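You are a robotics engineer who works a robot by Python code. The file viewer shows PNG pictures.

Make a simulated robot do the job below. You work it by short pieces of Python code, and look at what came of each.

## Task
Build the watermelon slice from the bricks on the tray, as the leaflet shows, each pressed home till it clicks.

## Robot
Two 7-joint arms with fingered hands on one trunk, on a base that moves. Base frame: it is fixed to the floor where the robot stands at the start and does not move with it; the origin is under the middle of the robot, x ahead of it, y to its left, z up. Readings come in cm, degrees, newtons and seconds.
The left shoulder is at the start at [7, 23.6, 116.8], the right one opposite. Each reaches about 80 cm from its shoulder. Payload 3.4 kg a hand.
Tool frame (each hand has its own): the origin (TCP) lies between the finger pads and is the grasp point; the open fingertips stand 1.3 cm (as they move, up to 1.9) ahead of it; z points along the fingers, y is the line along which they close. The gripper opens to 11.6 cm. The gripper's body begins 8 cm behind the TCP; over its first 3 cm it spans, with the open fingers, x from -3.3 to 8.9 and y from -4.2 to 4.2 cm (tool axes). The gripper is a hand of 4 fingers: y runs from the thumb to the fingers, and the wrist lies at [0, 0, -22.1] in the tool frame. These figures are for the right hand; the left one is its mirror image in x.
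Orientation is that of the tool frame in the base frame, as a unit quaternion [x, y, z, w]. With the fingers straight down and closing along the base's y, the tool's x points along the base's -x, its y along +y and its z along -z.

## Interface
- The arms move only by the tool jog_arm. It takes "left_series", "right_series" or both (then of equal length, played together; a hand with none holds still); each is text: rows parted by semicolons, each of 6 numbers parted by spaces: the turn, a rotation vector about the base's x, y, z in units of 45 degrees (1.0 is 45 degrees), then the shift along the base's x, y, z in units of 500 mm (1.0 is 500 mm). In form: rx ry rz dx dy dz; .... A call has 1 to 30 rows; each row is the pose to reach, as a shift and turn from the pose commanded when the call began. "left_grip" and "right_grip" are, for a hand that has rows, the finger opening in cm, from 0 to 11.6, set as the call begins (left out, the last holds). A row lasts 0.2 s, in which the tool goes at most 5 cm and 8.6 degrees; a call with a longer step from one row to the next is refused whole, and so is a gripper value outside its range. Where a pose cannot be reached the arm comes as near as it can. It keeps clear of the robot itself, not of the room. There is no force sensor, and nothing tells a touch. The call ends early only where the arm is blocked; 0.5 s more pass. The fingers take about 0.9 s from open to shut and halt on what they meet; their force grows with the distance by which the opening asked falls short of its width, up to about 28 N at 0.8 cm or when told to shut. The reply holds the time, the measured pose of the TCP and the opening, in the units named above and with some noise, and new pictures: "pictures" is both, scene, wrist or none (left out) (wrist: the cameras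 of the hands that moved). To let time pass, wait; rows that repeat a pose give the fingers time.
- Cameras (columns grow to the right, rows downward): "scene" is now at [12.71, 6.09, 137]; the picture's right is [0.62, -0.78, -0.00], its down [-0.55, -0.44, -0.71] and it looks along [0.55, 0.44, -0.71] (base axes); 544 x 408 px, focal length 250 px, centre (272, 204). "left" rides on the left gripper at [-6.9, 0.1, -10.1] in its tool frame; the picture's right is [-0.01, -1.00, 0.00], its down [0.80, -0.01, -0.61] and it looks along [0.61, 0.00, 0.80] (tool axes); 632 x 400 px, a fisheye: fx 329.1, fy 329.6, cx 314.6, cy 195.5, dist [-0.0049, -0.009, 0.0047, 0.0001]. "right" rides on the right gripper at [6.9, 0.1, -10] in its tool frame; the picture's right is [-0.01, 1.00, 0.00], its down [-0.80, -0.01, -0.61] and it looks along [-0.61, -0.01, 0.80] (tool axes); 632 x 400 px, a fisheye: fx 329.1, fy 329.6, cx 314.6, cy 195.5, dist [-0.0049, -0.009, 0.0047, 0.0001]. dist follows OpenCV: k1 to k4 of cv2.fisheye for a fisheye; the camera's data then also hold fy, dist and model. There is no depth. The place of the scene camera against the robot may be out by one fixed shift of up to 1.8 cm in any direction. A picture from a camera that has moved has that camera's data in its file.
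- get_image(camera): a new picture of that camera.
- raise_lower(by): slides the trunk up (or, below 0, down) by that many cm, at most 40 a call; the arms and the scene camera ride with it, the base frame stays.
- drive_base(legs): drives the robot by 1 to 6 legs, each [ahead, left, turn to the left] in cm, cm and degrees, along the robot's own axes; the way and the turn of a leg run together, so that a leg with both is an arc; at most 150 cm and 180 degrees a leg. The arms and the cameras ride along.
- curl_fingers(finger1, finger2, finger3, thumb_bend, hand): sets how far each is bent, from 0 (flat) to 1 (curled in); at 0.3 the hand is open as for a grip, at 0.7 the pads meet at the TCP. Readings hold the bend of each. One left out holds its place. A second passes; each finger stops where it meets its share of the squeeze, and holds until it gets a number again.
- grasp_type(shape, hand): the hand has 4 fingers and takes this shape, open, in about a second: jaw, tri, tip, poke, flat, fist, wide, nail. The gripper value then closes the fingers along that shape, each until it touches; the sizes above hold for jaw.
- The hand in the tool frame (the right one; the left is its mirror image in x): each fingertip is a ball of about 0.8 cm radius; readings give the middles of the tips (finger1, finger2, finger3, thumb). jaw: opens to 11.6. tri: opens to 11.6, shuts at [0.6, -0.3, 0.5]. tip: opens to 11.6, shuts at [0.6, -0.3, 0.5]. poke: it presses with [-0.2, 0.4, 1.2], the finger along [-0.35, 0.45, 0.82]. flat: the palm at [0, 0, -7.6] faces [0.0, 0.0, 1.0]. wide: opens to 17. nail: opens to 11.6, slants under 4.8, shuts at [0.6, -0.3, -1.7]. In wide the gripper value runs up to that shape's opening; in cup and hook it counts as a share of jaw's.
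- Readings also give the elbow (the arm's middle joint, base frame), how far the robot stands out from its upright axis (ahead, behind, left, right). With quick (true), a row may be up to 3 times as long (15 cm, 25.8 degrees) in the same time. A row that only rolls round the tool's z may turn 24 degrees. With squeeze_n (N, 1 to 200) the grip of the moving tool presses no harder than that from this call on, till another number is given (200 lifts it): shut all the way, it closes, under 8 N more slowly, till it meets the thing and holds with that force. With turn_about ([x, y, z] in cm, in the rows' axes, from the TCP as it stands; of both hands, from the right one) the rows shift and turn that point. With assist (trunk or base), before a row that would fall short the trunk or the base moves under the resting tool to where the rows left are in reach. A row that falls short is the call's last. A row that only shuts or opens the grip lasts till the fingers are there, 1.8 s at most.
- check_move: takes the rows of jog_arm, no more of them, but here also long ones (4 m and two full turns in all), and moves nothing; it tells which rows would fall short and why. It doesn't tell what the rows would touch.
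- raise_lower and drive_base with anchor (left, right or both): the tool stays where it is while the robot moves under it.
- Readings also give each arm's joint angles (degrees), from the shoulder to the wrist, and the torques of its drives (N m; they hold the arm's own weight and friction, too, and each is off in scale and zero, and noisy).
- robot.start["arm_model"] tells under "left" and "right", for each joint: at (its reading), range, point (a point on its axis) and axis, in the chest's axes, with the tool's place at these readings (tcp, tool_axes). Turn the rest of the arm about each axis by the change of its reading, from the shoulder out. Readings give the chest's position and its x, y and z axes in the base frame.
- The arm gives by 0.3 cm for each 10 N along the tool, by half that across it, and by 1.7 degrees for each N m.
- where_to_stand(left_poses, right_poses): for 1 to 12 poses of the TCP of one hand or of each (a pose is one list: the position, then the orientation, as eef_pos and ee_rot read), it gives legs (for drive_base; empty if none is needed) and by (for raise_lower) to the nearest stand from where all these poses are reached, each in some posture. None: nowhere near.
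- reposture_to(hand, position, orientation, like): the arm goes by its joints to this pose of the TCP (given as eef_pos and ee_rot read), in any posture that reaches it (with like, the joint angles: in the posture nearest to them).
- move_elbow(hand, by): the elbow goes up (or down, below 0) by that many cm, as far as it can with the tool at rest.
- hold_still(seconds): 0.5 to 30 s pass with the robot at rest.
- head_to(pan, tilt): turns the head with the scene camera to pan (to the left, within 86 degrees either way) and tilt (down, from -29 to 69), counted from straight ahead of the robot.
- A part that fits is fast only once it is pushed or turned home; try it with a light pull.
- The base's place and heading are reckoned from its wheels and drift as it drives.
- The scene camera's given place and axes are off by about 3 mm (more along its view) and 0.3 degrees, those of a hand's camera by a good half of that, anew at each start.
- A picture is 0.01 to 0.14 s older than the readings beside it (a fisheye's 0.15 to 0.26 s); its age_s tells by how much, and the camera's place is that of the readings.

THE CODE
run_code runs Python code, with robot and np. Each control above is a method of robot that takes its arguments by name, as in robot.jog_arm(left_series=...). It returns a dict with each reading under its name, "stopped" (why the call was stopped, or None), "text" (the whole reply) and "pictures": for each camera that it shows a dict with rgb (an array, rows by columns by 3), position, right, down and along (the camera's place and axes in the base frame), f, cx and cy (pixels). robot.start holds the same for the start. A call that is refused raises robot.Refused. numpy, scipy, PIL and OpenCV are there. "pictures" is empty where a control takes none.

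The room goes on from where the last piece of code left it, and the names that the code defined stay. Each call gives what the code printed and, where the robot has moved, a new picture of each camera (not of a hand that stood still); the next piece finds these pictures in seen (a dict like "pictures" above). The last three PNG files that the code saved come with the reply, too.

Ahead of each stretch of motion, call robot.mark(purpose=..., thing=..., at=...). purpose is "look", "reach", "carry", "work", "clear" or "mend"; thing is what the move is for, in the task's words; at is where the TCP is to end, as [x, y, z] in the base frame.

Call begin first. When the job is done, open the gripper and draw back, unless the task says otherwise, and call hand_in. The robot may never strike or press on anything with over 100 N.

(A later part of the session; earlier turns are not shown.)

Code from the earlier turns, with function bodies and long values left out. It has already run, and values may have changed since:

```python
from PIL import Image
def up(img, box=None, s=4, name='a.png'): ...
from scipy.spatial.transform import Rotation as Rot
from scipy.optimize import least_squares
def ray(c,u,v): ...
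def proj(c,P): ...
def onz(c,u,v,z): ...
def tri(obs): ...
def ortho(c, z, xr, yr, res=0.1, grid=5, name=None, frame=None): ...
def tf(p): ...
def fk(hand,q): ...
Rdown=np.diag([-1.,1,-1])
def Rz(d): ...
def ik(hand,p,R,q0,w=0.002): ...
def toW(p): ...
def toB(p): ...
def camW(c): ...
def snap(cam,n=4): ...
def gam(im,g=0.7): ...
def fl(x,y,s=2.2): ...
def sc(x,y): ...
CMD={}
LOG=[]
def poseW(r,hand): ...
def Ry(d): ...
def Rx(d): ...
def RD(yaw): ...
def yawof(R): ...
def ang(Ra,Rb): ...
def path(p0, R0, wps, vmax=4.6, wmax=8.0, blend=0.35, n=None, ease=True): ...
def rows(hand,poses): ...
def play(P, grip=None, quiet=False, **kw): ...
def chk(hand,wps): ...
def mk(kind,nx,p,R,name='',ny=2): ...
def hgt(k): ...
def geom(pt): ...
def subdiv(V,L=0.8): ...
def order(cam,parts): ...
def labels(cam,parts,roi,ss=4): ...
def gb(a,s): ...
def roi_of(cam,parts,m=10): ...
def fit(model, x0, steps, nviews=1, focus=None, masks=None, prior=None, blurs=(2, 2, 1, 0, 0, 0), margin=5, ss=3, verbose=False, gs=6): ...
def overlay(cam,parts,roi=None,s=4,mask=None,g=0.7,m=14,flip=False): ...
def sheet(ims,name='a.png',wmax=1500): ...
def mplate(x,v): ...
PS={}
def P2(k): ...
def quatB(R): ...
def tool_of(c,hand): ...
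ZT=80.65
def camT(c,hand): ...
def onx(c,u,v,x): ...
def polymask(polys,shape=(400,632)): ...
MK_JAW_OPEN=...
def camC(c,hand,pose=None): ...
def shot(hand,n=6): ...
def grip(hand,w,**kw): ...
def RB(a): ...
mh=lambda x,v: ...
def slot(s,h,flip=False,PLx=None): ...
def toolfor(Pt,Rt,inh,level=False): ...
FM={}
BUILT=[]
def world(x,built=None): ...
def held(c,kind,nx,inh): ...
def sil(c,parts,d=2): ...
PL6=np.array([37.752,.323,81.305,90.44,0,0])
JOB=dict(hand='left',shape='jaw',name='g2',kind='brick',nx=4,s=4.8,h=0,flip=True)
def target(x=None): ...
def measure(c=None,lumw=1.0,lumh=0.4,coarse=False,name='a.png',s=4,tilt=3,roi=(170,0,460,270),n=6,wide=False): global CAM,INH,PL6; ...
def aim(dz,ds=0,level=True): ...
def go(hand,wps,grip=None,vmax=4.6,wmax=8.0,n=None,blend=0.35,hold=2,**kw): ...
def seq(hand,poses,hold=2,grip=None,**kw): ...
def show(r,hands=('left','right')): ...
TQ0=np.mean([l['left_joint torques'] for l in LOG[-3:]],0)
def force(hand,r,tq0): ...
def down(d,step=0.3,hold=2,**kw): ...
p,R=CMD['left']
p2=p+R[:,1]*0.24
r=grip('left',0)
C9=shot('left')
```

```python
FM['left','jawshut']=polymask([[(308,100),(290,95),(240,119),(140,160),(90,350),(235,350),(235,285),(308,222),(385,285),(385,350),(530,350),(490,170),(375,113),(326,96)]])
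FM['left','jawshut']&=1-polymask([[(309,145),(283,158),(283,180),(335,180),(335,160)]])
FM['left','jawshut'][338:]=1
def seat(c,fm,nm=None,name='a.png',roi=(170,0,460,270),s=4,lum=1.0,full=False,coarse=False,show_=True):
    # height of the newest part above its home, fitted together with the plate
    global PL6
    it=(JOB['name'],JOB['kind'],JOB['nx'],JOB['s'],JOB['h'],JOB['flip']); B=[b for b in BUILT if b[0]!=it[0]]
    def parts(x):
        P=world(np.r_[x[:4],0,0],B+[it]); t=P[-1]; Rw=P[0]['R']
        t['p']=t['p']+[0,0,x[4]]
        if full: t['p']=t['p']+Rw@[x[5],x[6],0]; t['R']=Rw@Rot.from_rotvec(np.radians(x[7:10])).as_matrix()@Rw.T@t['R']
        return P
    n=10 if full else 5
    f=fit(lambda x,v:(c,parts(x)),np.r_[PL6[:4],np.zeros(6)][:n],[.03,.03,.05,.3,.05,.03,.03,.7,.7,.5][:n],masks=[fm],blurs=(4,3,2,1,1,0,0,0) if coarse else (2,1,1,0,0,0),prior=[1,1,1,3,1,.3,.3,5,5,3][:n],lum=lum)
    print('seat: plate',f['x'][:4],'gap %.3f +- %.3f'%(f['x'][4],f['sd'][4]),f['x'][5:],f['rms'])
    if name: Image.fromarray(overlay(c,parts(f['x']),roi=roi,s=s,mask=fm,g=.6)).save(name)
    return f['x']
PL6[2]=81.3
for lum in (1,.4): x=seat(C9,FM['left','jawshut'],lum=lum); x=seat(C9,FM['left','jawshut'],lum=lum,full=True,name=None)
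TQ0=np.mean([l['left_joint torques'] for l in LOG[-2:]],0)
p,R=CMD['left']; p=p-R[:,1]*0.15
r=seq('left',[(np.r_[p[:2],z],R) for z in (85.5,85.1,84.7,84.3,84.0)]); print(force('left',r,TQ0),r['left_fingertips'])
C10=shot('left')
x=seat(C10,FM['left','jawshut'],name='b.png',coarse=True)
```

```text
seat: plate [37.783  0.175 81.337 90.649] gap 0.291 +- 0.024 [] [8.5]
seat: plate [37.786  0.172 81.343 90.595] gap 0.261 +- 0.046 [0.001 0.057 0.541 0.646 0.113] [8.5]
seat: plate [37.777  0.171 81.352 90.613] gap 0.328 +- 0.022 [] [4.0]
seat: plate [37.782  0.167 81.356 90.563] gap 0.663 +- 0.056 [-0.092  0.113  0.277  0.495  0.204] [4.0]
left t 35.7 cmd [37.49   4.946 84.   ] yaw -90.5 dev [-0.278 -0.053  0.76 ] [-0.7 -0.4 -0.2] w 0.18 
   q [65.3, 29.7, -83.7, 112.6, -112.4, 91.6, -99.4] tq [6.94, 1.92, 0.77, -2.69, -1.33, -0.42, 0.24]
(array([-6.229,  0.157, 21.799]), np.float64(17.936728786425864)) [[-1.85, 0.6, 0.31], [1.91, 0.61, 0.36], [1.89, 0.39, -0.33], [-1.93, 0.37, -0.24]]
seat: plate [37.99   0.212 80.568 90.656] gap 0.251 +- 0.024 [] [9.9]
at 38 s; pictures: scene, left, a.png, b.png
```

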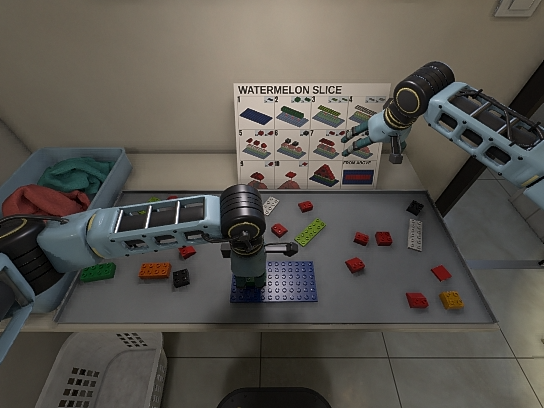

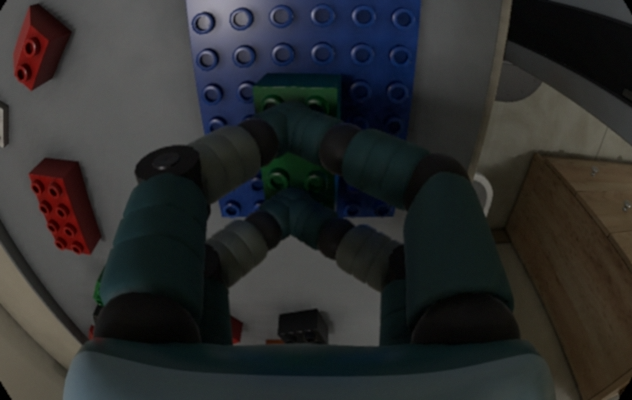

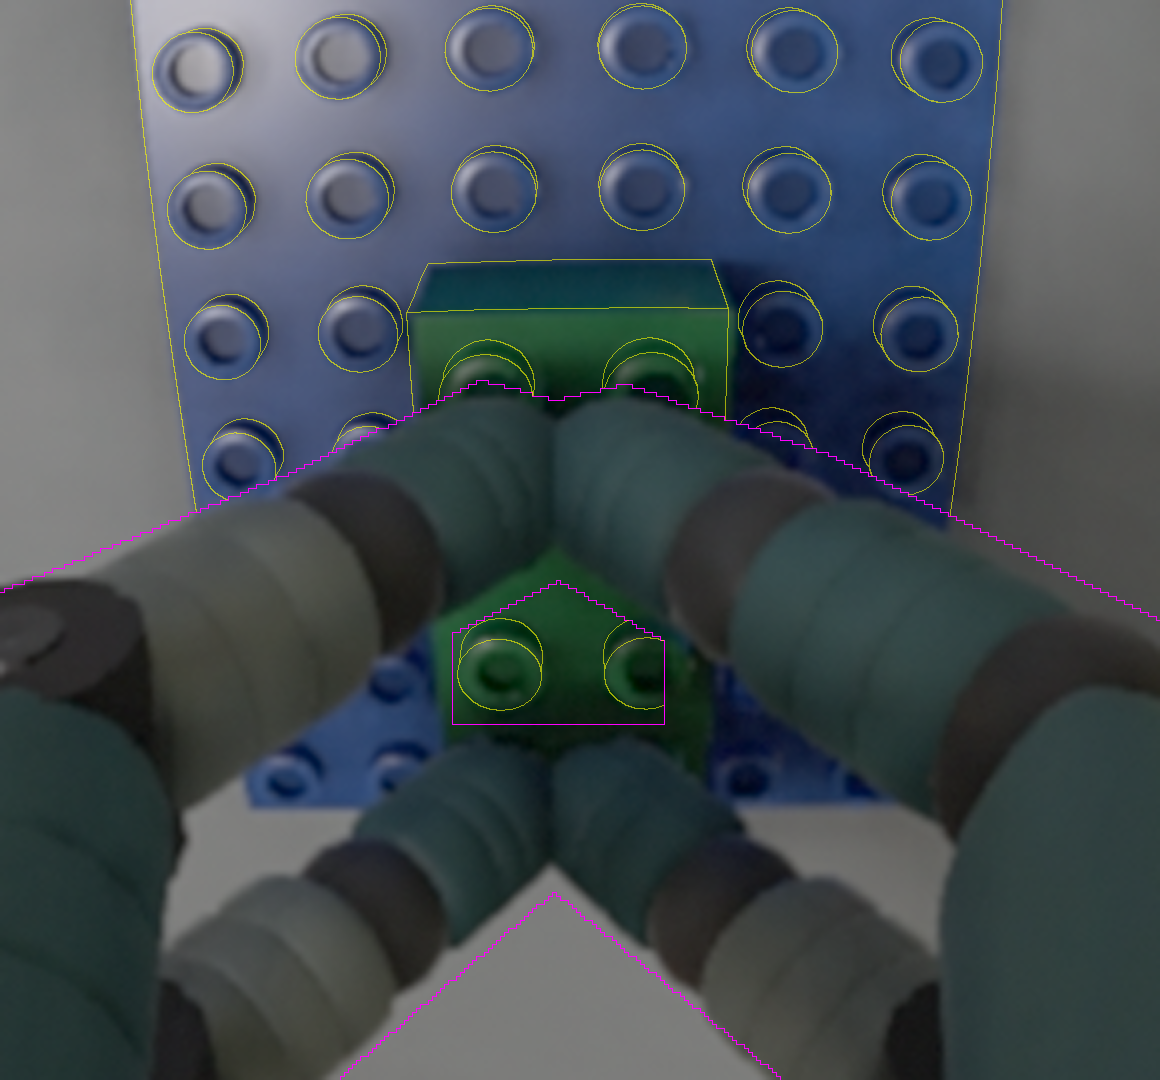

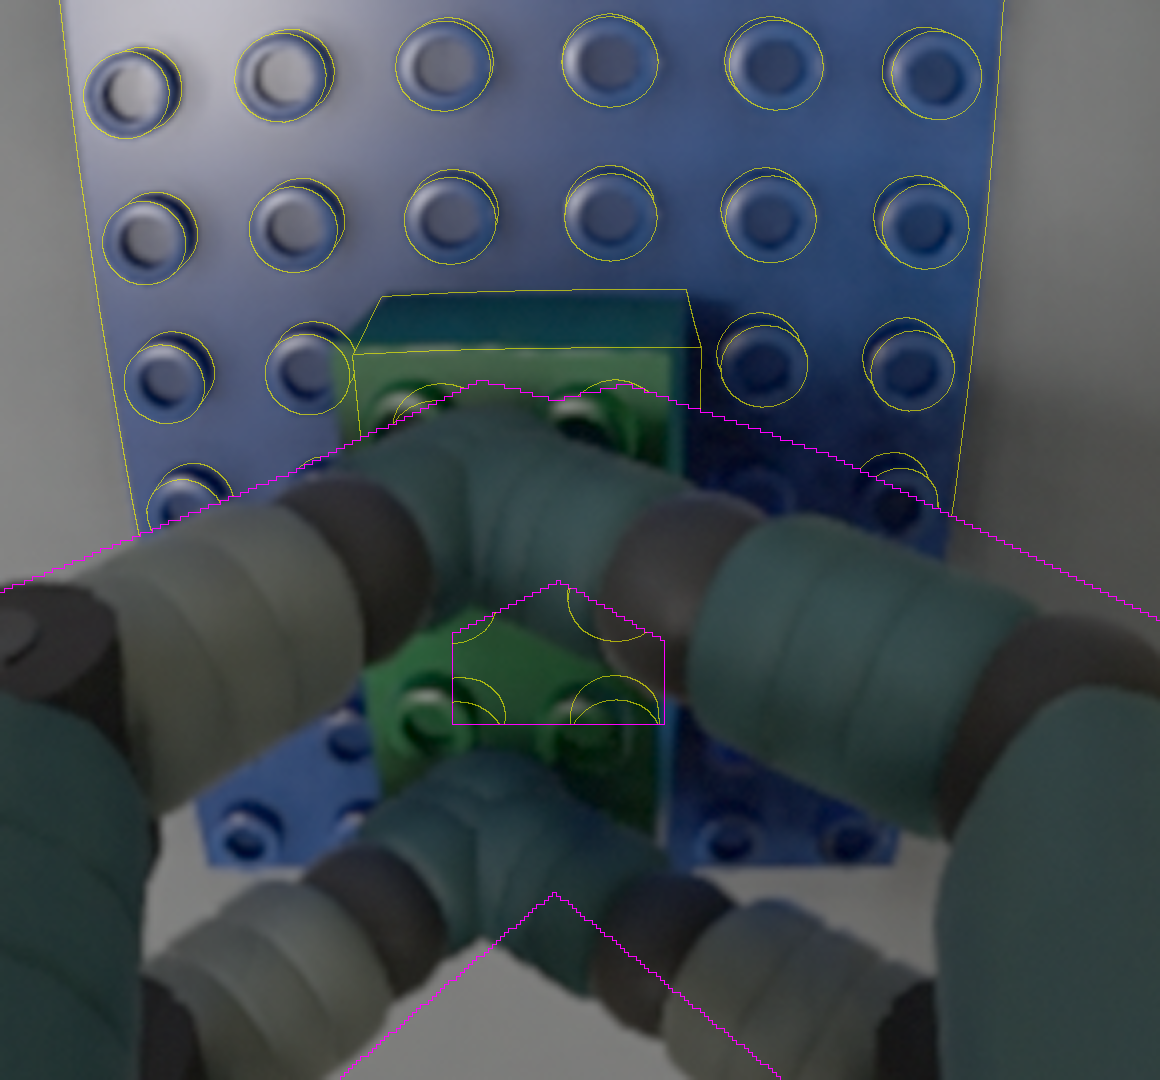

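```python
p,R=CMD['left']
robot.mark(purpose="mend",thing="green 2x4 brick",at=toB(np.r_[p[:2],86.2]).tolist())
r=seq('left',[(np.r_[p[:2],z],R) for z in (84.6,85.4,86.2)],hold=0); print(r['left_fingertips'],r['left_bend'])
r=seq('left',[(np.r_[p[:2],86.3],R)],hold=3,grip=3.0); print(r['left_fingertips'],r['left_bend'])
C11=shot('left')
up(gam(C11['f32'],.6),(150,0,480,300),4,'a.png')
```

```text
left t 39.4 cmd [37.49   4.946 86.2  ] yaw -90.5 dev [ 0.141  0.019 -0.05 ] [0.  0.  0.2] w 0.01 
   q [66.8, 29.4, -82.5, 113.4, -110.4, 93.9, -98.4] tq [11.91, -0.27, 5.94, 1.53, 0.11, -0.07, 0.14]
[[-1.98, 0.73, 0.63], [1.91, 0.69, 0.38], [1.92, 0.51, -0.25], [-1.9, 0.4, -0.11]] [0.7, 0.7, 0.77, 0.77]
left t 40.4 cmd [37.49   4.946 86.3  ] yaw -90.5 dev [ 0.004 -0.055  0.01 ] [0.  0.  0.2] w 3.08 
   q [66.8, 29.3, -82.5, 113.4, -110.3, 94.0, -98.4] tq [11.17, -0.95, 5.68, 1.34, 0.05, -0.13, 0.13]
[[-1.87, 2.2, 0.51], [1.85, 2.29, 0.48], [1.85, -2.16, 0.39], [-1.91, -2.36, 0.44]] [0.6, 0.6, 0.6, 0.59]
at 40 s; pictures: scene, left, a.png
```

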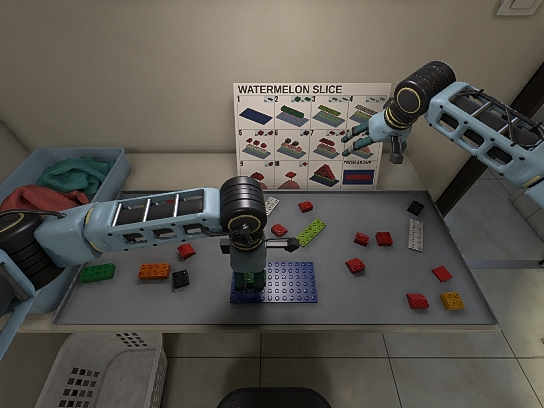

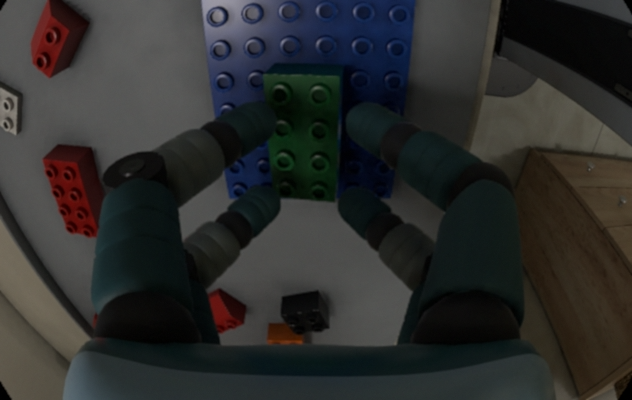

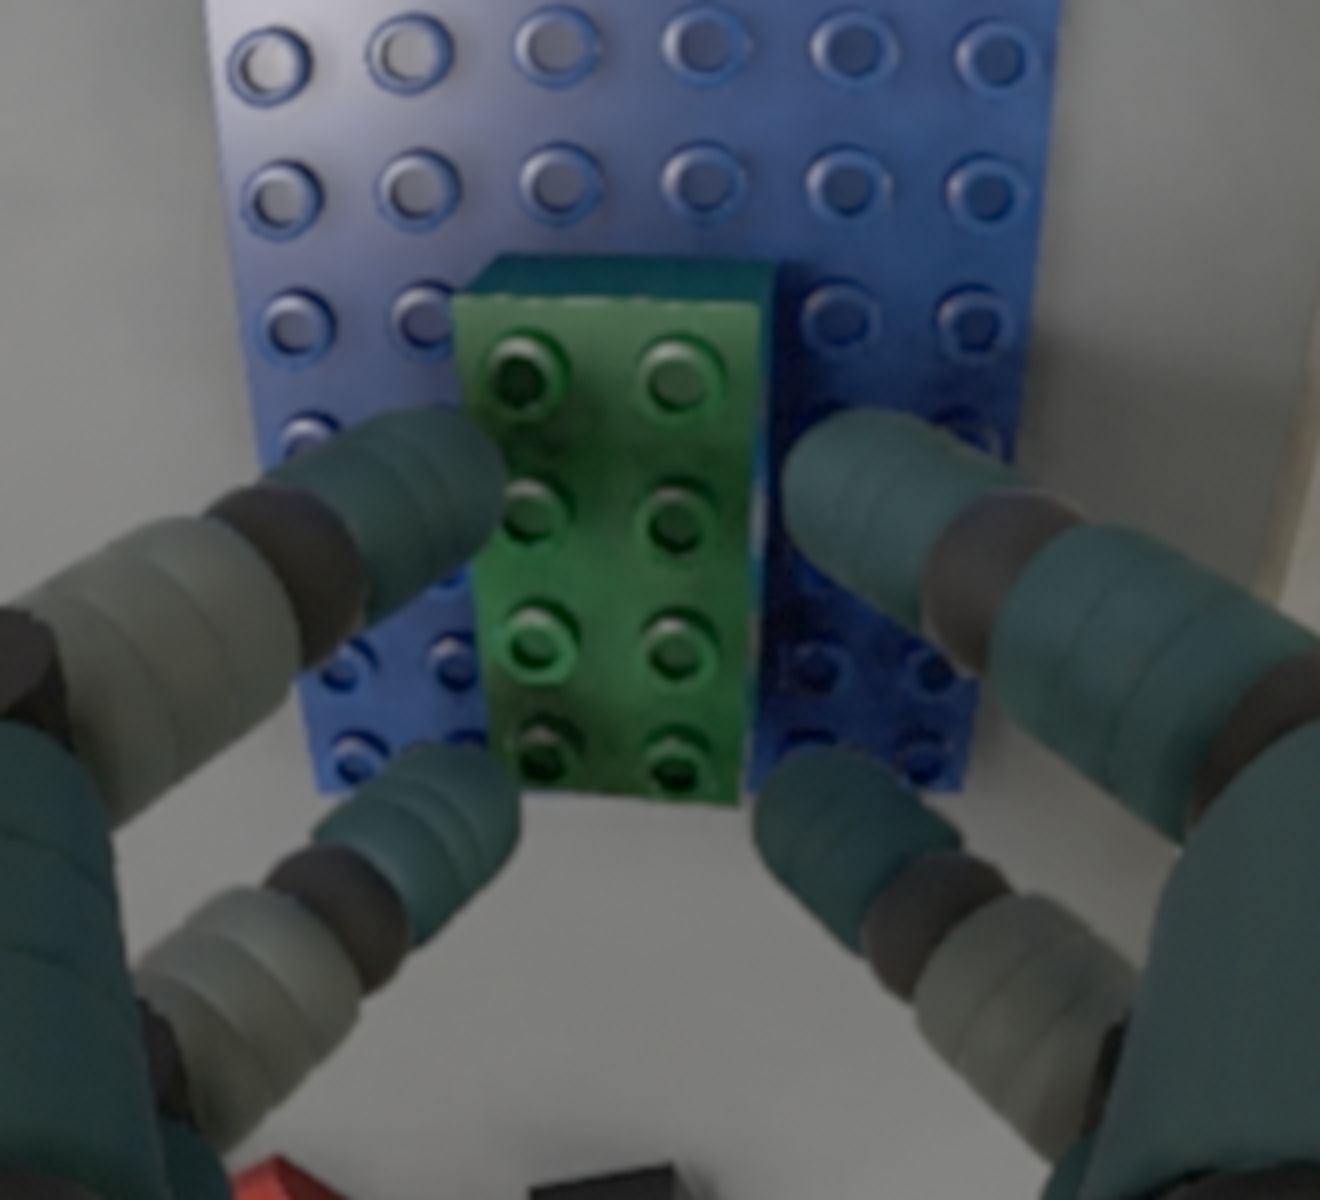

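```python
FM['left','jaw3']=polymask([[(280,120),(268,99),(245,99),(100,152),(80,400),(230,400),(250,240),(284,210),(276,184),(255,183),(225,200),(185,230),(187,200),(272,142)],[(343,122),(352,99),(375,99),(520,170),(545,400),(390,400),(400,295),(336,212),(344,184),(368,183),(430,245),(430,205),(352,145)],[(0,340),(632,340),(632,400),(0,400)]])
c=C11; fm=FM['left','jaw3']
def free_part(x,plate):
    it=(JOB['name'],JOB['kind'],JOB['nx'],JOB['s'],JOB['h'],JOB['flip']); P=world(plate,[b for b in BUILT if b[0]!=it[0]]+[it]); t=P[-1]; Rw=P[0]['R']
    t['p']=t['p']+Rw@x[:3]; t['R']=Rw@Rot.from_rotvec(np.radians(x[3:6])).as_matrix()@Rw.T@t['R']; return P
x=np.array([0,0,.4,8,0,0.]); pl=np.array([37.78,.17,81.34,90.5,0,0])
for it in range(2):
    f=fit(lambda y,v:(c,world(y)),pl,[.03,.03,.05,.3,.4,.4],masks=[fm|sil(c,free_part(x,pl)[-1:],5)],blurs=(2,1,0,0,0),prior=[1,1,1,5,.02,.02],lum=1); pl=f['x']
    f=fit(lambda y,v:(c,free_part(y,pl)),x,[.03,.03,.05,.7,.7,.5],focus=[-1],masks=[fm],blurs=(3,2,1,1,0,0,0),prior=[1,1,1,15,10,10],lum=.5); x=f['x']; print(pl,x,f['sd'],f['rms'])
Image.fromarray(overlay(c,free_part(x,pl),roi=(190,30,430,230),s=5,mask=fm,g=.6)).save('a.png')
```

```text
[37.829  0.177 81.331 90.237 -0.008  0.003] [ 0.047  0.008  0.166  7.936 -0.56   0.076] [0.018 0.012 0.025 0.304 0.215 0.117] [3.1]
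[37.829  0.176 81.337 90.24  -0.017  0.005] [ 0.07   0.003  0.133  7.854 -0.779  0.066] [0.017 0.013 0.023 0.318 0.22  0.122] [3.1]
at 40 s; pictures: a.png
```

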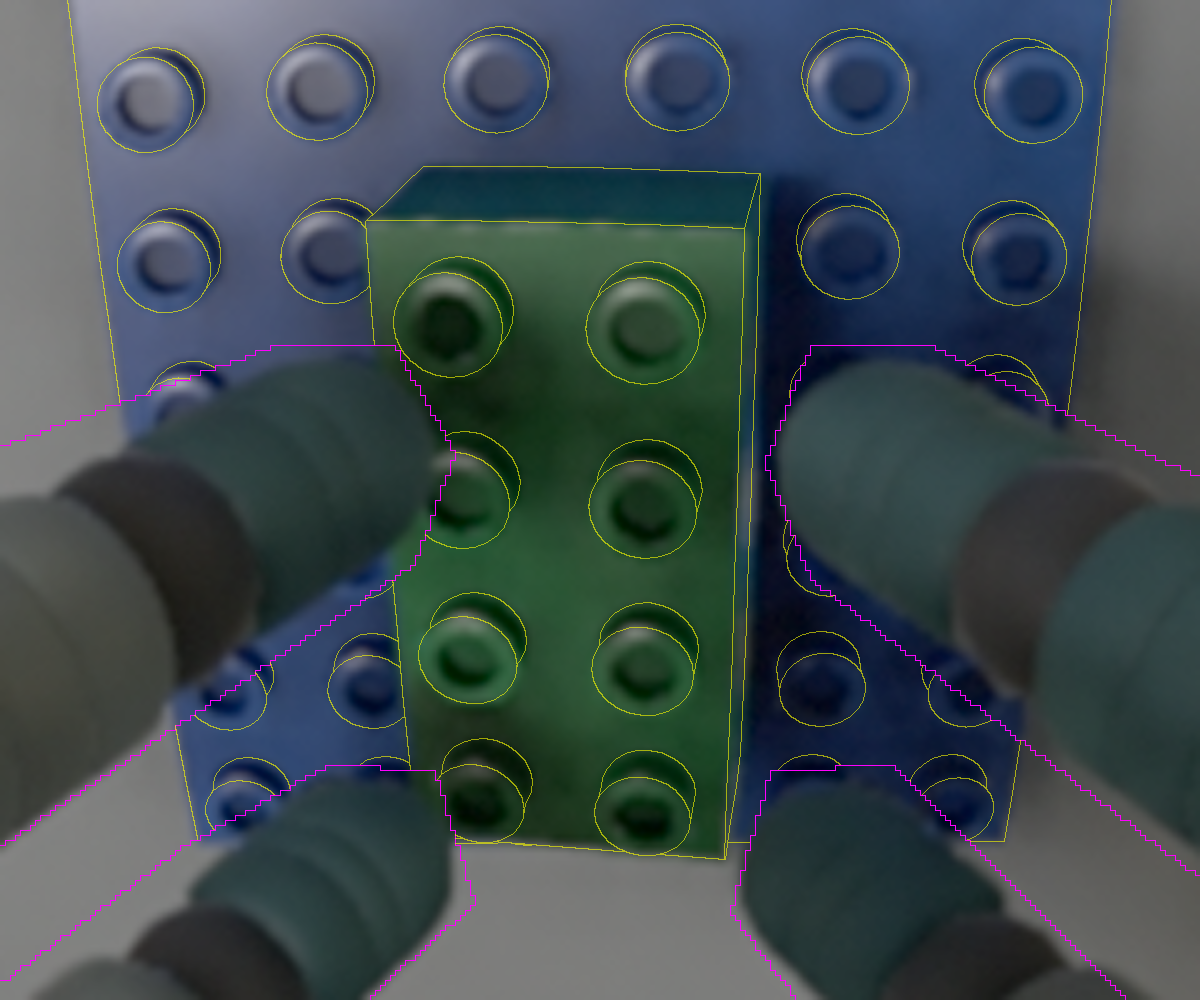

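```python
ct=camT(C11,'left'); uv=np.array([(255.1,122.9),(261.1,204.1),(357.4,206.1),(366.6,123.4)]); T=np.array(LOG[-1]['left_fingertips'])
s=least_squares(lambda d:(proj(ct,T+d)-uv).ravel(),[0,0,0]); print('tips offset in my tool frame',s.x,s.fun.round(1))
PL6=np.array([37.81,.175,81.34,90.4,0,0])
TOFF={'left':np.array([s.x[0],0.17,0])}
Pt,Rt=target(); R=RD(yawof(Rt@Rdown)); p=Pt-R@TOFF['left']; print(p)
robot.mark(purpose="work",thing="green 2x4 brick",at=toB(np.r_[p[:2],84.3]).tolist())
r=seq('left',[(np.r_[p[:2],z],R) for z in (86.2,86.0,85.7,85.4)],hold=0,grip=1.0); print(r['left_fingertips']); TQ0=np.mean([l['left_joint torques'] for l in LOG[-3:]],0)
r=seq('left',[(np.r_[p[:2],z],R) for z in (85.1,84.8,84.5,84.25)]); print(force('left',r,TQ0),r['left_fingertips'])
C12=shot('left')
up(gam(C12['f32'],.6),(150,0,480,300),4,'a.png')
```

```text
tips offset in my tool frame [0.417 0.212 0.975] [-1.8  2.7 -2.2 -3.2  0.1 -3.2  3.6  2.8]
[37.609  4.557 81.34 ]
left t 41.8 cmd [37.609  4.557 85.4  ] yaw -89.6 dev [0.036 0.039 0.02 ] [ 0.   0.2 -0.1] w 1.11 
   q [66.2, 28.6, -83.2, 112.1, -111.2, 93.2, -98.0] tq [11.4, -0.4, 5.64, 1.41, 0.07, -0.13, 0.14]
[[-1.89, 1.19, 0.34], [1.89, 1.16, 0.42], [1.88, -1.28, 0.32], [-1.84, -1.39, 0.35]]
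left t 43.6 cmd [37.609  4.557 84.25 ] yaw -89.6 dev [-0.169 -0.014  0.53 ] [-0.1  0.1 -0.2] w 0.92 
   q [65.6, 28.4, -83.9, 111.3, -112.0, 92.2, -98.5] tq [9.3, 0.66, 3.24, -1.01, -0.91, -0.58, 0.14]
(array([-4.8  ,  1.415, 12.439]), np.float64(8.884835113515594)) [[-1.91, 0.52, 0.09], [1.91, 0.52, 0.18], [1.91, -0.68, 0.21], [-1.9, -0.89, 0.21]]
at 44 s; pictures: scene, left, a.png
```

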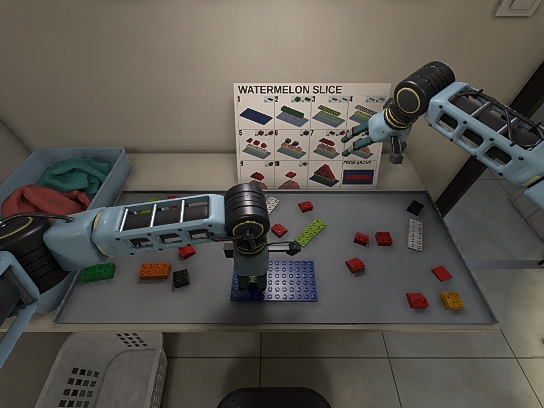

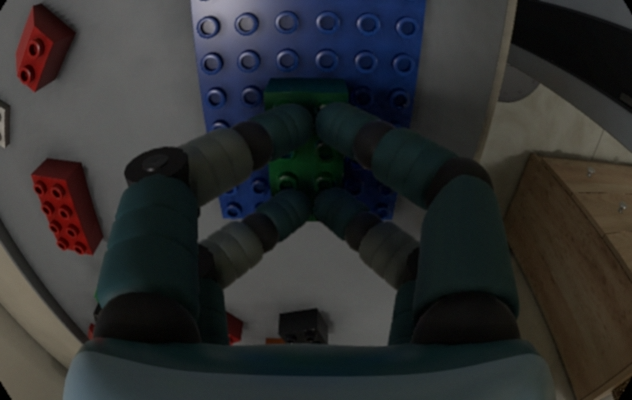

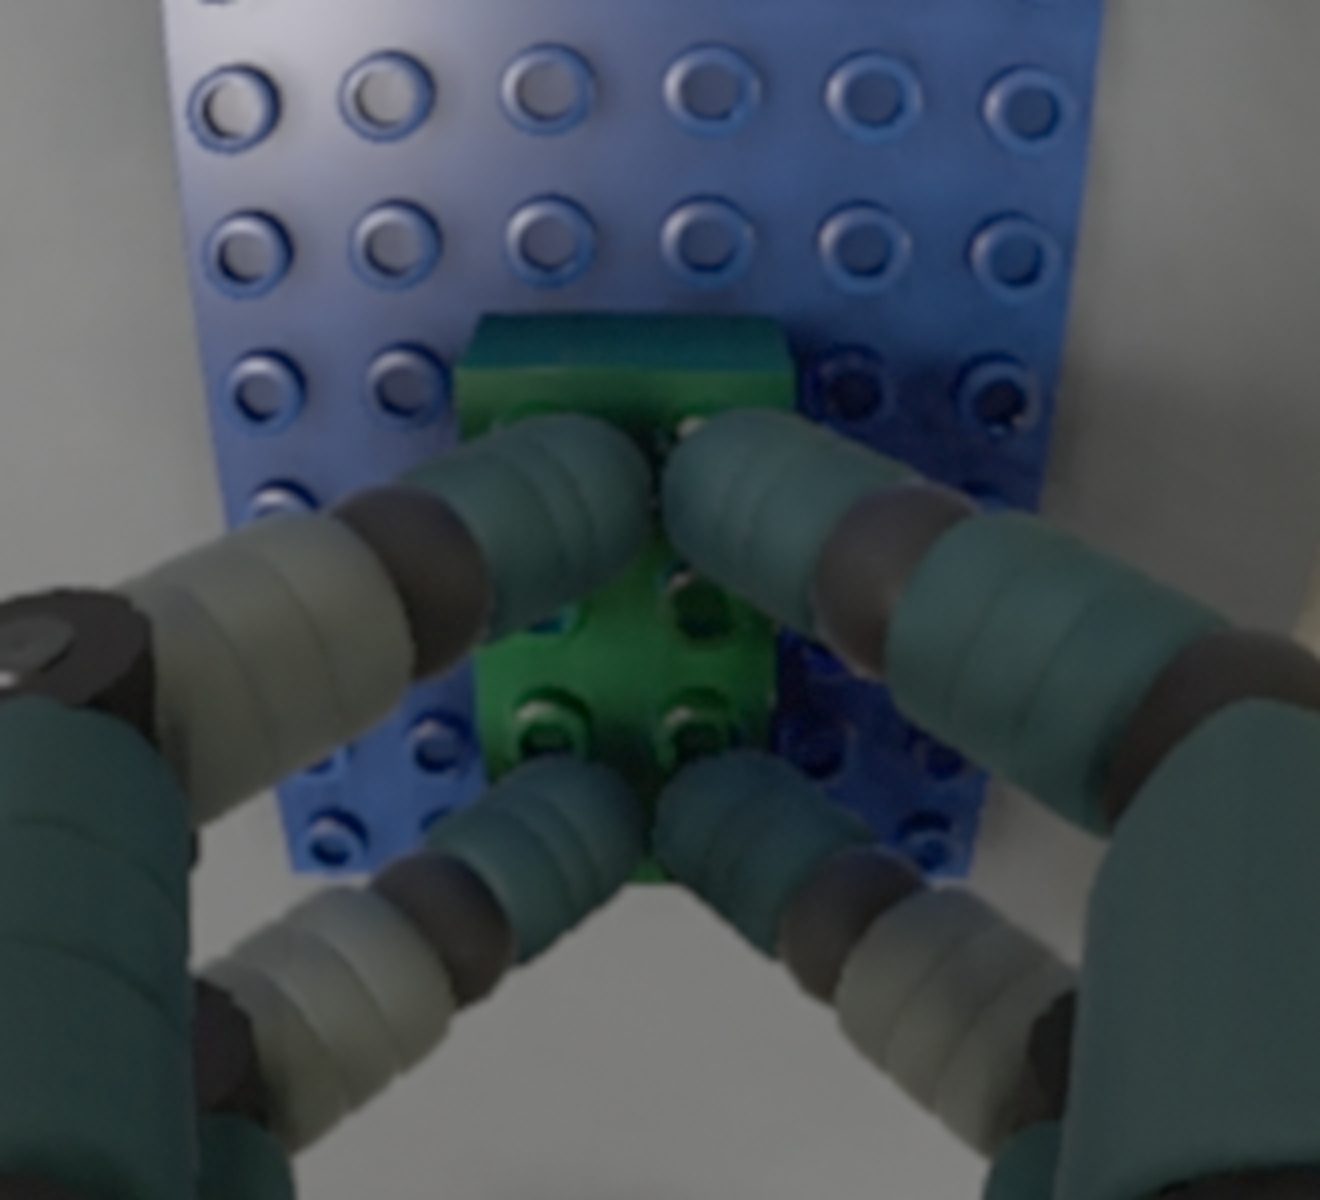

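```python
TOFF['left']=np.array([-0.15,0.17,0])
def pfit(c,fm,x0=None,pl=None,name='a.png',roi=(190,30,430,230),s=5,lum=.5,prior=(.15,.15,1,10,5,3)):
    x=np.array([0,0,.15,0,0,0.]) if x0 is None else np.array(x0,float); pl=np.r_[(PL6 if pl is None else pl)[:4],0,0]
    for it in range(2):
        f=fit(lambda y,v:(c,free_part(x,y)[:-1]),pl,[.03,.03,.05,.3,.4,.4],masks=[fm|sil(c,free_part(x,pl)[-1:],5)],blurs=(4,3,2,1,1,0,0,0) if it==0 else (0,0),prior=[1,1,1,5,.02,.02],lum=1); pl=f['x']
        f=fit(lambda y,v:(c,free_part(y,pl)),x,[.03,.03,.05,.7,.7,.5],focus=[-1],masks=[fm],blurs=(2,1,1,0,0,0) if it==0 else (0,0),prior=prior,lum=lum); x=f['x']
    print('plate',pl[:4],'part: along %.2f across %.2f gap %.2f roll %.1f pitch %.1f yaw %.1f'%tuple(x),'sd',f['sd'][2:5],f['rms'])
    if name: Image.fromarray(overlay(c,free_part(x,pl),roi=roi,s=s,mask=fm,g=.6)).save(name)
    return x,pl
fm=polymask([[(314,112),(298,100),(280,101),(240,119),(130,155),(90,350),(235,350),(235,285),(305,224),(320,224),(385,285),(385,350),(530,350),(490,165),(375,115),(345,98),(325,101)]])
fm&=1-polymask([[(314,137),(272,162),(268,190),(295,186),(313,198),(335,184),(350,186),(350,160)]]); fm[338:]=1
FM['left','jawpress']=fm
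x,pl=pfit(C12,fm,pl=np.array([37.98,.17,80.8,90.4]))
```

```text
plate [38.014  0.114 80.748 90.425] part: along -0.01 across 0.05 gap 0.08 roll 1.6 pitch -0.2 yaw -0.1 sd [0.043 0.724 0.479] [2.6]
at 44 s; pictures: a.png
```

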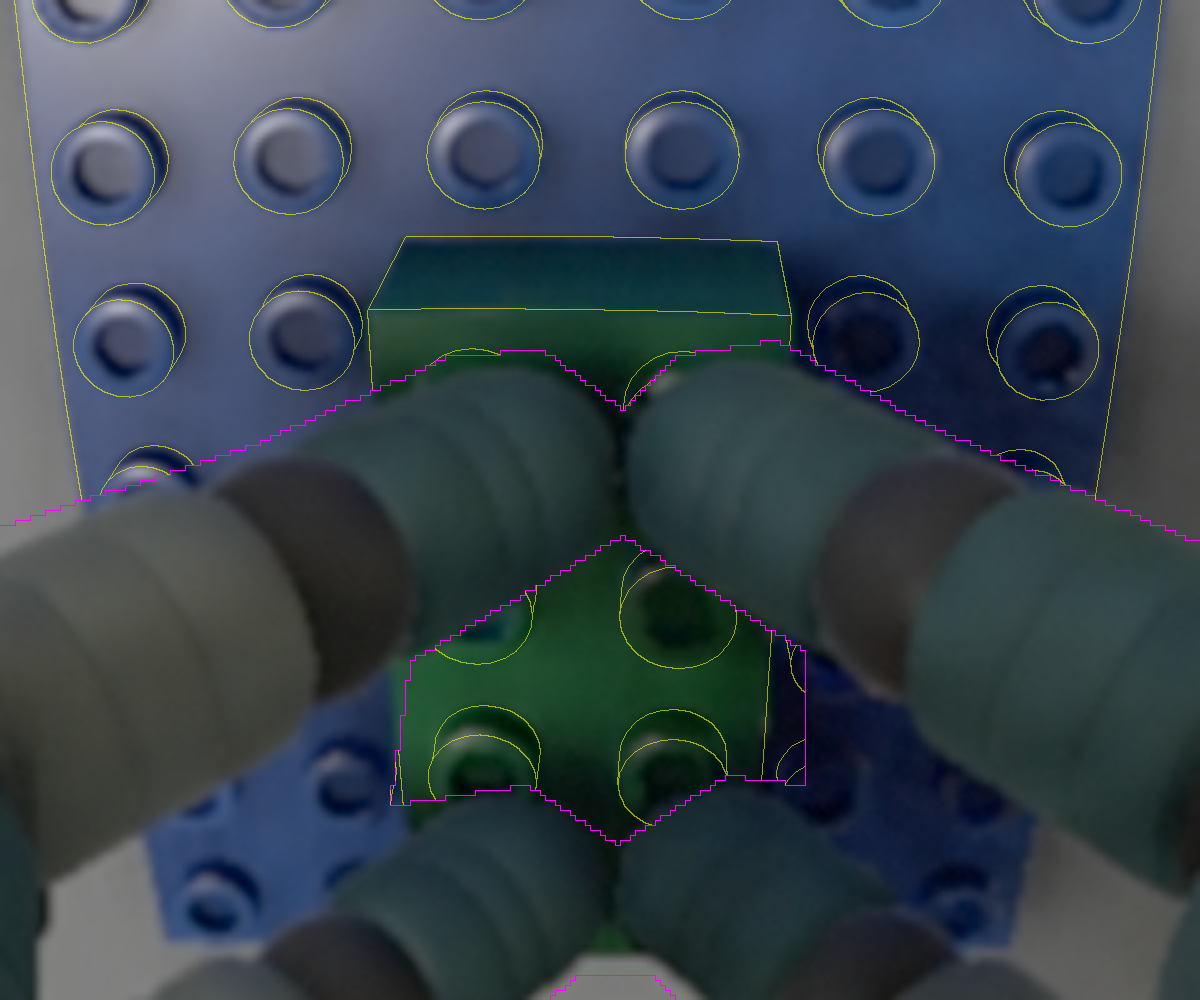

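```python
p,R=CMD['left']
r=seq('left',[(p+[.07,0,-.3],R),(p+[.15,0,-.6],R)]); print(force('left',r,TQ0),r['left_fingertips'])
C13=shot('left')
x,pl=pfit(C13,FM['left','jawpress'],x0=x,pl=pl+[0,0,-.3,0,0,0])
```

```text
left t 44.7 cmd [37.759  4.557 83.65 ] yaw -89.6 dev [-0.204 -0.049  0.99 ] [-0.5  0.2 -0.5] w 1.05 
   q [65.5, 28.6, -83.8, 110.9, -111.8, 91.6, -99.3] tq [5.87, 1.46, -0.69, -3.58, -1.64, -0.57, 0.17]
(array([-8.028,  2.825, 27.698]), np.float64(21.541081662856072)) [[-1.98, 0.6, 0.08], [1.93, 0.6, 0.06], [1.91, -1.02, 0.31], [-1.9, -0.89, 0.21]]
plate [38.365  0.135 80.299 90.133] part: along 0.04 across -0.04 gap -0.02 roll -0.3 pitch -0.7 yaw -0.2 sd [0.036 0.894 0.368] [2.9]
at 45 s; pictures: scene, a.png
```

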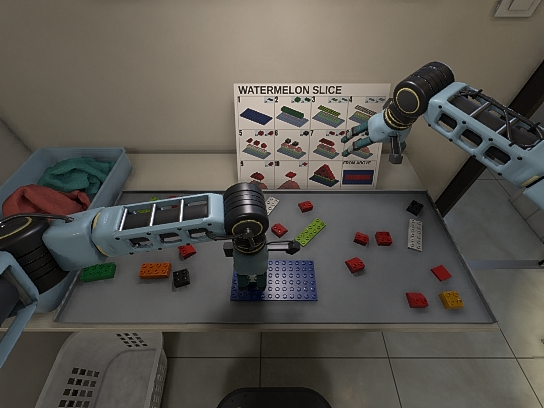

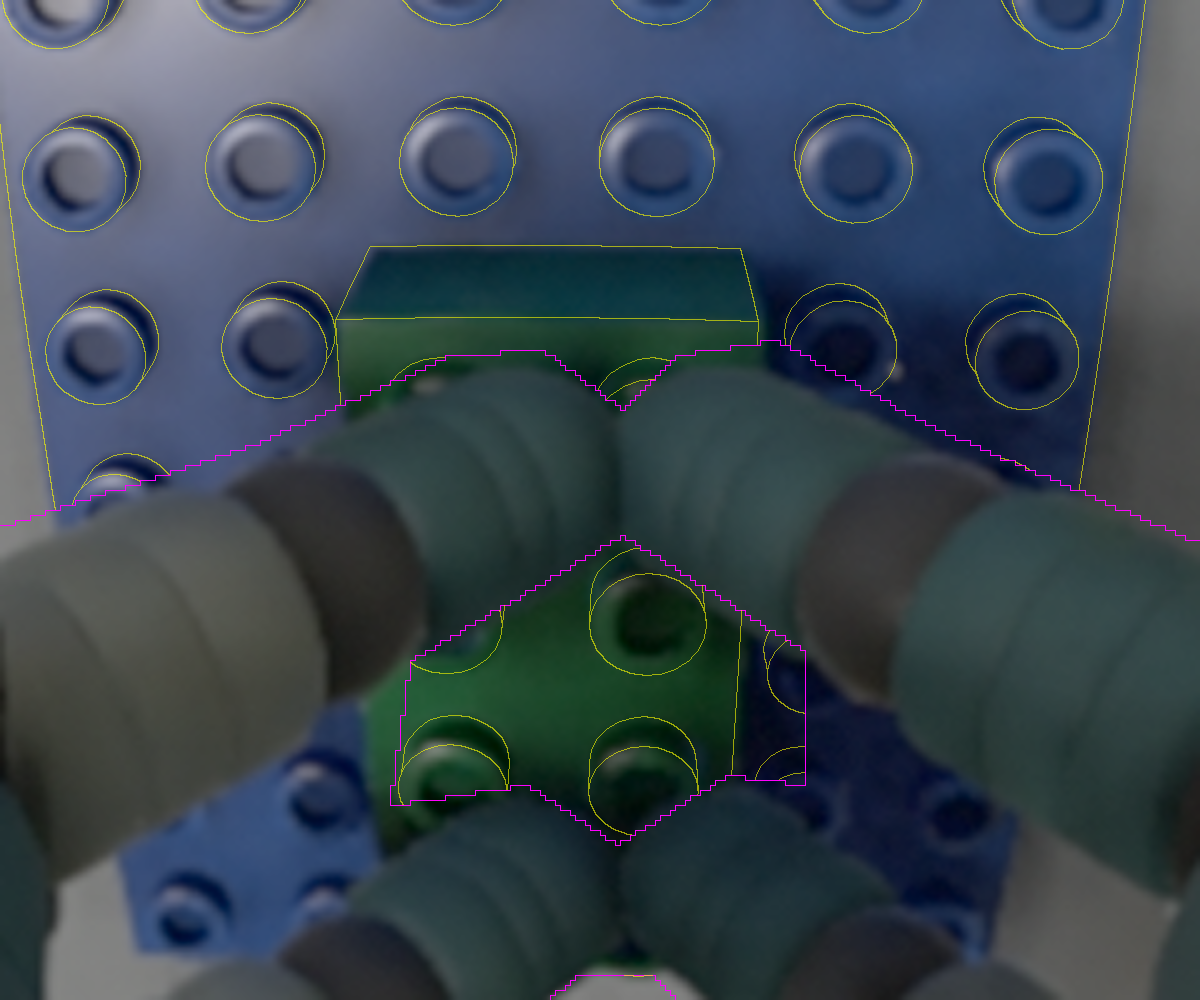

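```python
p,R=CMD['left']
robot.mark(purpose="clear",thing="green 2x4 brick",at=toB(np.r_[p[:2],87.5]).tolist())
r=seq('left',[(p+[-.15,0,.7],R),(p+[-.15,0,1.6],R)],hold=0)
r=go('left',[(np.array([37.6,5.5,87.5]),R)],grip=4.6,vmax=1.5)
C14=shot('left'); FM['left','jawopen']=MK_JAW_OPEN|polymask([[(0,340),(632,340),(632,400),(0,400)]])
x,pl=pfit(C14,FM['left','jawopen'],pl=np.array([37.9,.17,81.3,90.4]),x0=[0,0,0,0,0,0])
```

```text
left t 46.2 cmd [37.609  4.557 85.25 ] yaw -89.6 dev [ 0.217 -0.016 -0.01 ] [ 0.   0.  -0.1] w 0.83 
   q [66.3, 28.4, -83.4, 111.8, -111.3, 93.0, -98.1] tq [11.14, -1.21, 5.58, 1.1, 0.0, -0.14, 0.15]
left t 47.3 cmd [37.6  5.5 87.5] yaw -89.6 dev [-0.042  0.052  0.06 ] [ 0.   0.  -0.1] w 4.58 
   q [68.0, 30.3, -81.5, 114.3, -108.6, 95.0, -98.0] tq [11.86, -1.16, 5.74, 0.99, 0.11, -0.06, 0.12]
plate [38.178  0.237 81.398 89.54 ] part: along -0.04 across 0.00 gap 0.11 roll 0.2 pitch 0.0 yaw -0.3 sd [0.02  0.332 0.274] [3.2]
at 47 s; pictures: scene, left, a.png
```

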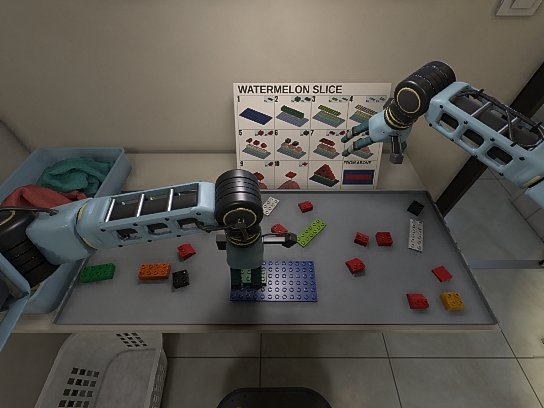

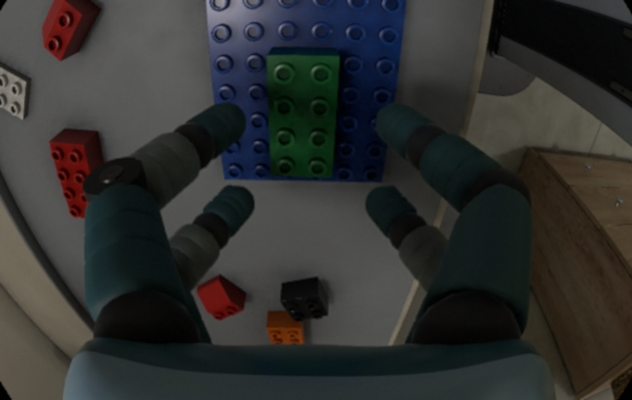

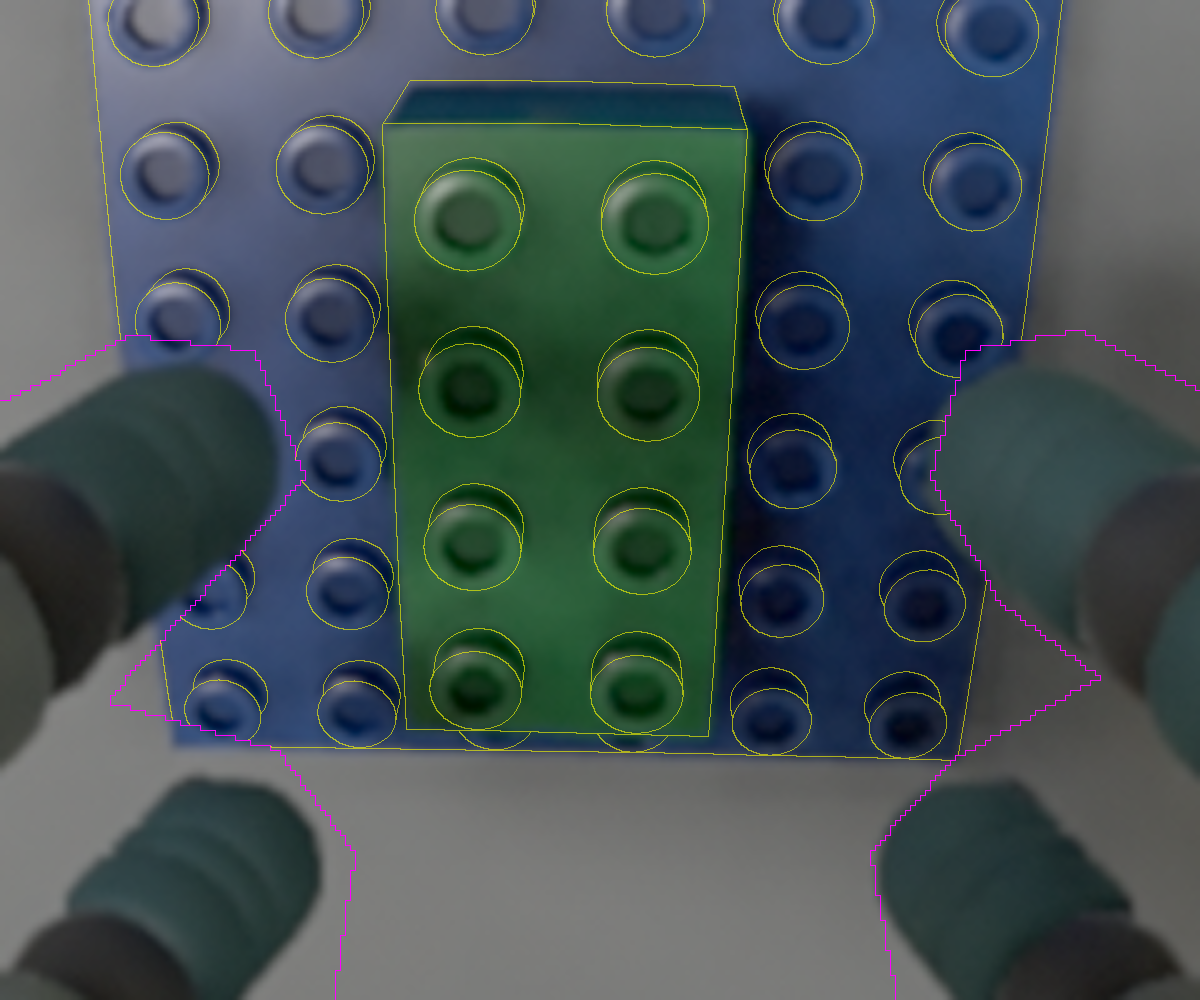

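```python
PL6=pl.copy(); x=seat(C14,FM['left','jawopen'],name=None)
BUILT.append(('g2','brick',4,4.8,0,True))
LOOSE={k:[v[0],v[1],np.r_[P2(k)[0],P2(k)[1]]] for k,v in PS.items()}
LOOSE['g1'][2]=np.array([39.76,41.08,100.4-180]); LOOSE['s1'][2]=np.array([56.05,43.39,22.7]); LOOSE.pop('g2')
def pre(name,hand,yaw_off=0,along=0,z=85.3):
    k,nx,x=LOOSE[name]; R=RD(x[2]+yaw_off); p=np.r_[x[:2],z]+Rz(x[2])[:,0]*along-R@TOFF[hand]; return p,R
def locate(name,hand,fm,c=None,coarse=True,lum=.3,zs=.3,s=3,out='a.png',others=()):
    global CAM
    c=c or shot(hand); CAM=c; k,nx,x=LOOSE[name]
    m=lambda y,v:(c,[mk(k,nx,[y[0],y[1],y[3]],y[2])])
    f=fit(m,np.r_[x,ZT],[.03,.03,.5,.05],masks=[fm],blurs=(4,3,2,1,1,1,0,0,0) if coarse else (1,1,0,0),prior=[3,3,20,zs],lum=lum)
    print('locate',name,f['x'],'moved',f['x'][:3]-x,f['rms']); LOOSE[name][2]=f['x'][:3].copy()
    if out: Image.fromarray(overlay(c,m(f['x'],0)[1],roi=(170,0,460,270),s=s,mask=fm)).save(out)
    return f['x']
p,R=pre('g1','left')
robot.mark(purpose="reach",thing="green 2x4 brick",at=toB(np.r_[p[:2],82.4]).tolist())
r=go('left',[(np.array([38.5,20,89]),RD(-85)),(p+[0,-1,3],R),(p,R)],vmax=4)
x=locate('g1','left',FM['left','jawopen'])
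```

```text
seat: plate [38.188  0.209 81.47  89.543] gap 0.022 +- 0.012 [] [8.4]
left t 50.1 cmd [39.566 41.197 85.3  ] yaw -79.6 dev [ 0.063 -0.034 -0.04 ] [-0.2  0.  -0. ] w 4.58 
   q [59.1, 85.7, -74.7, 109.7, -97.5, 76.0, -145.0] tq [7.07, 5.18, 5.67, -0.16, -0.02, -0.17, 0.13]
locate g1 [ 39.705  41.086 -79.629  80.643] moved [-0.055  0.006 -0.029] [1.2]
at 50 s; pictures: scene, left, a.png
```

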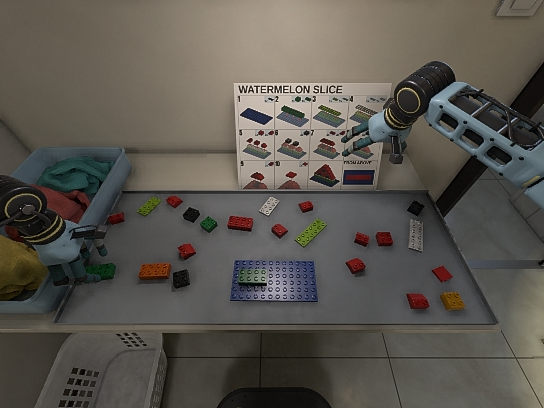

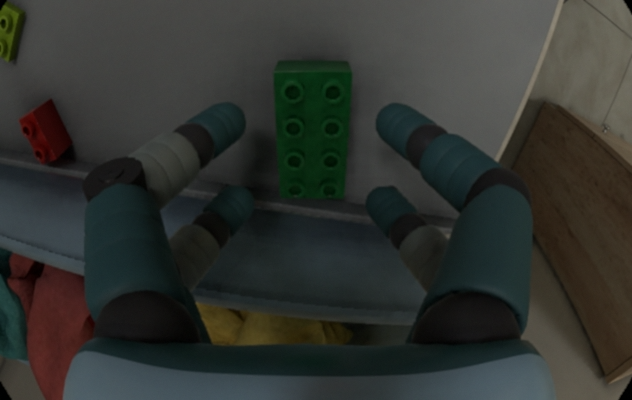

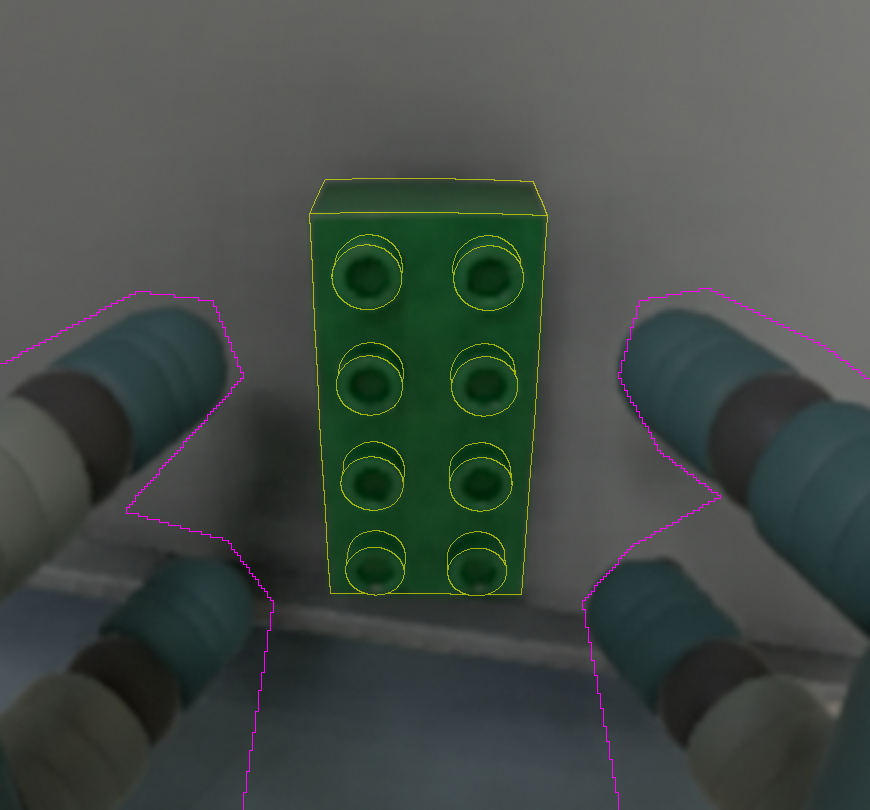

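```python
JOB=dict(hand='left',shape='jaw',name='g1',kind='brick',nx=4,s=-4.8,h=0,flip=True)
p,R=pre('g1','left',z=82.25)
r=go('left',[(p,R)],vmax=1.3,hold=0)
r=grip('left',0); print(r['left_fingertips'])
PL6=np.array([38.185,.22,81.38,89.54,0,0]); INH=np.array([-.15,.25,1.7,0,0,0.])
robot.mark(purpose="carry",thing="green 2x4 brick",at=toB(aim(0)[0]).tolist())
r=go('left',[(p+[0,-.3,3.2],R)],vmax=1.6,hold=0); print(r['left_fingertips'])
c=shot('left',4); fh=fit(lambda x,v:(c,[held(c,'brick',4,x)]),INH,[.03,.03,.05,.7,.7,.5],masks=[FM['left','jaw']],blurs=(3,2,1,1,0,0,0),prior=[1,1,1,5,5,10]); print(fh['x'],fh['rms'])
Image.fromarray(overlay(c,[held(c,'brick',4,fh['x'])],roi=(170,0,460,270),s=3,mask=FM['left','jaw'])).save('a.png')
```

```text
left t 51.8 cmd [39.511 41.203 82.25 ] yaw -79.6 dev [-0.046  0.041  0.   ] [-0.2  0.  -0. ] w 4.58 
   q [56.2, 84.0, -76.5, 107.6, -99.7, 71.7, -144.9] tq [7.68, 5.31, 5.9, 0.27, 0.0, -0.03, 0.16]
left t 53.3 cmd [39.511 41.203 82.25 ] yaw -79.6 dev [-0.029 -0.111  0.37 ] [ 0.  0. -0.] w 1.75 
   q [56.4, 84.0, -76.3, 107.7, -99.6, 72.2, -144.8] tq [4.7, 4.05, 2.89, -0.23, -0.01, -0.34, 0.06]
[[-1.87, 2.24, 0.65], [1.9, 2.03, 0.56], [1.87, -1.83, 0.6], [-1.91, -1.81, 0.58]]
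left t 54.5 cmd [39.511 40.903 85.45 ] yaw -79.6 dev [0.052 0.144 0.01 ] [-0.1 -0.1 -0. ] w 1.82 
   q [58.4, 85.8, -73.8, 110.5, -97.6, 76.3, -144.4] tq [8.02, 5.25, 6.14, 0.19, 0.11, -0.04, 0.17]
[[-1.87, 1.97, 0.57], [1.95, 1.87, 0.57], [1.89, -1.57, 0.34], [-1.96, -1.44, 0.46]]
[-0.143  0.385  1.802 -1.267  0.787  1.866] [1.2]
at 55 s; pictures: scene, left, a.png
```

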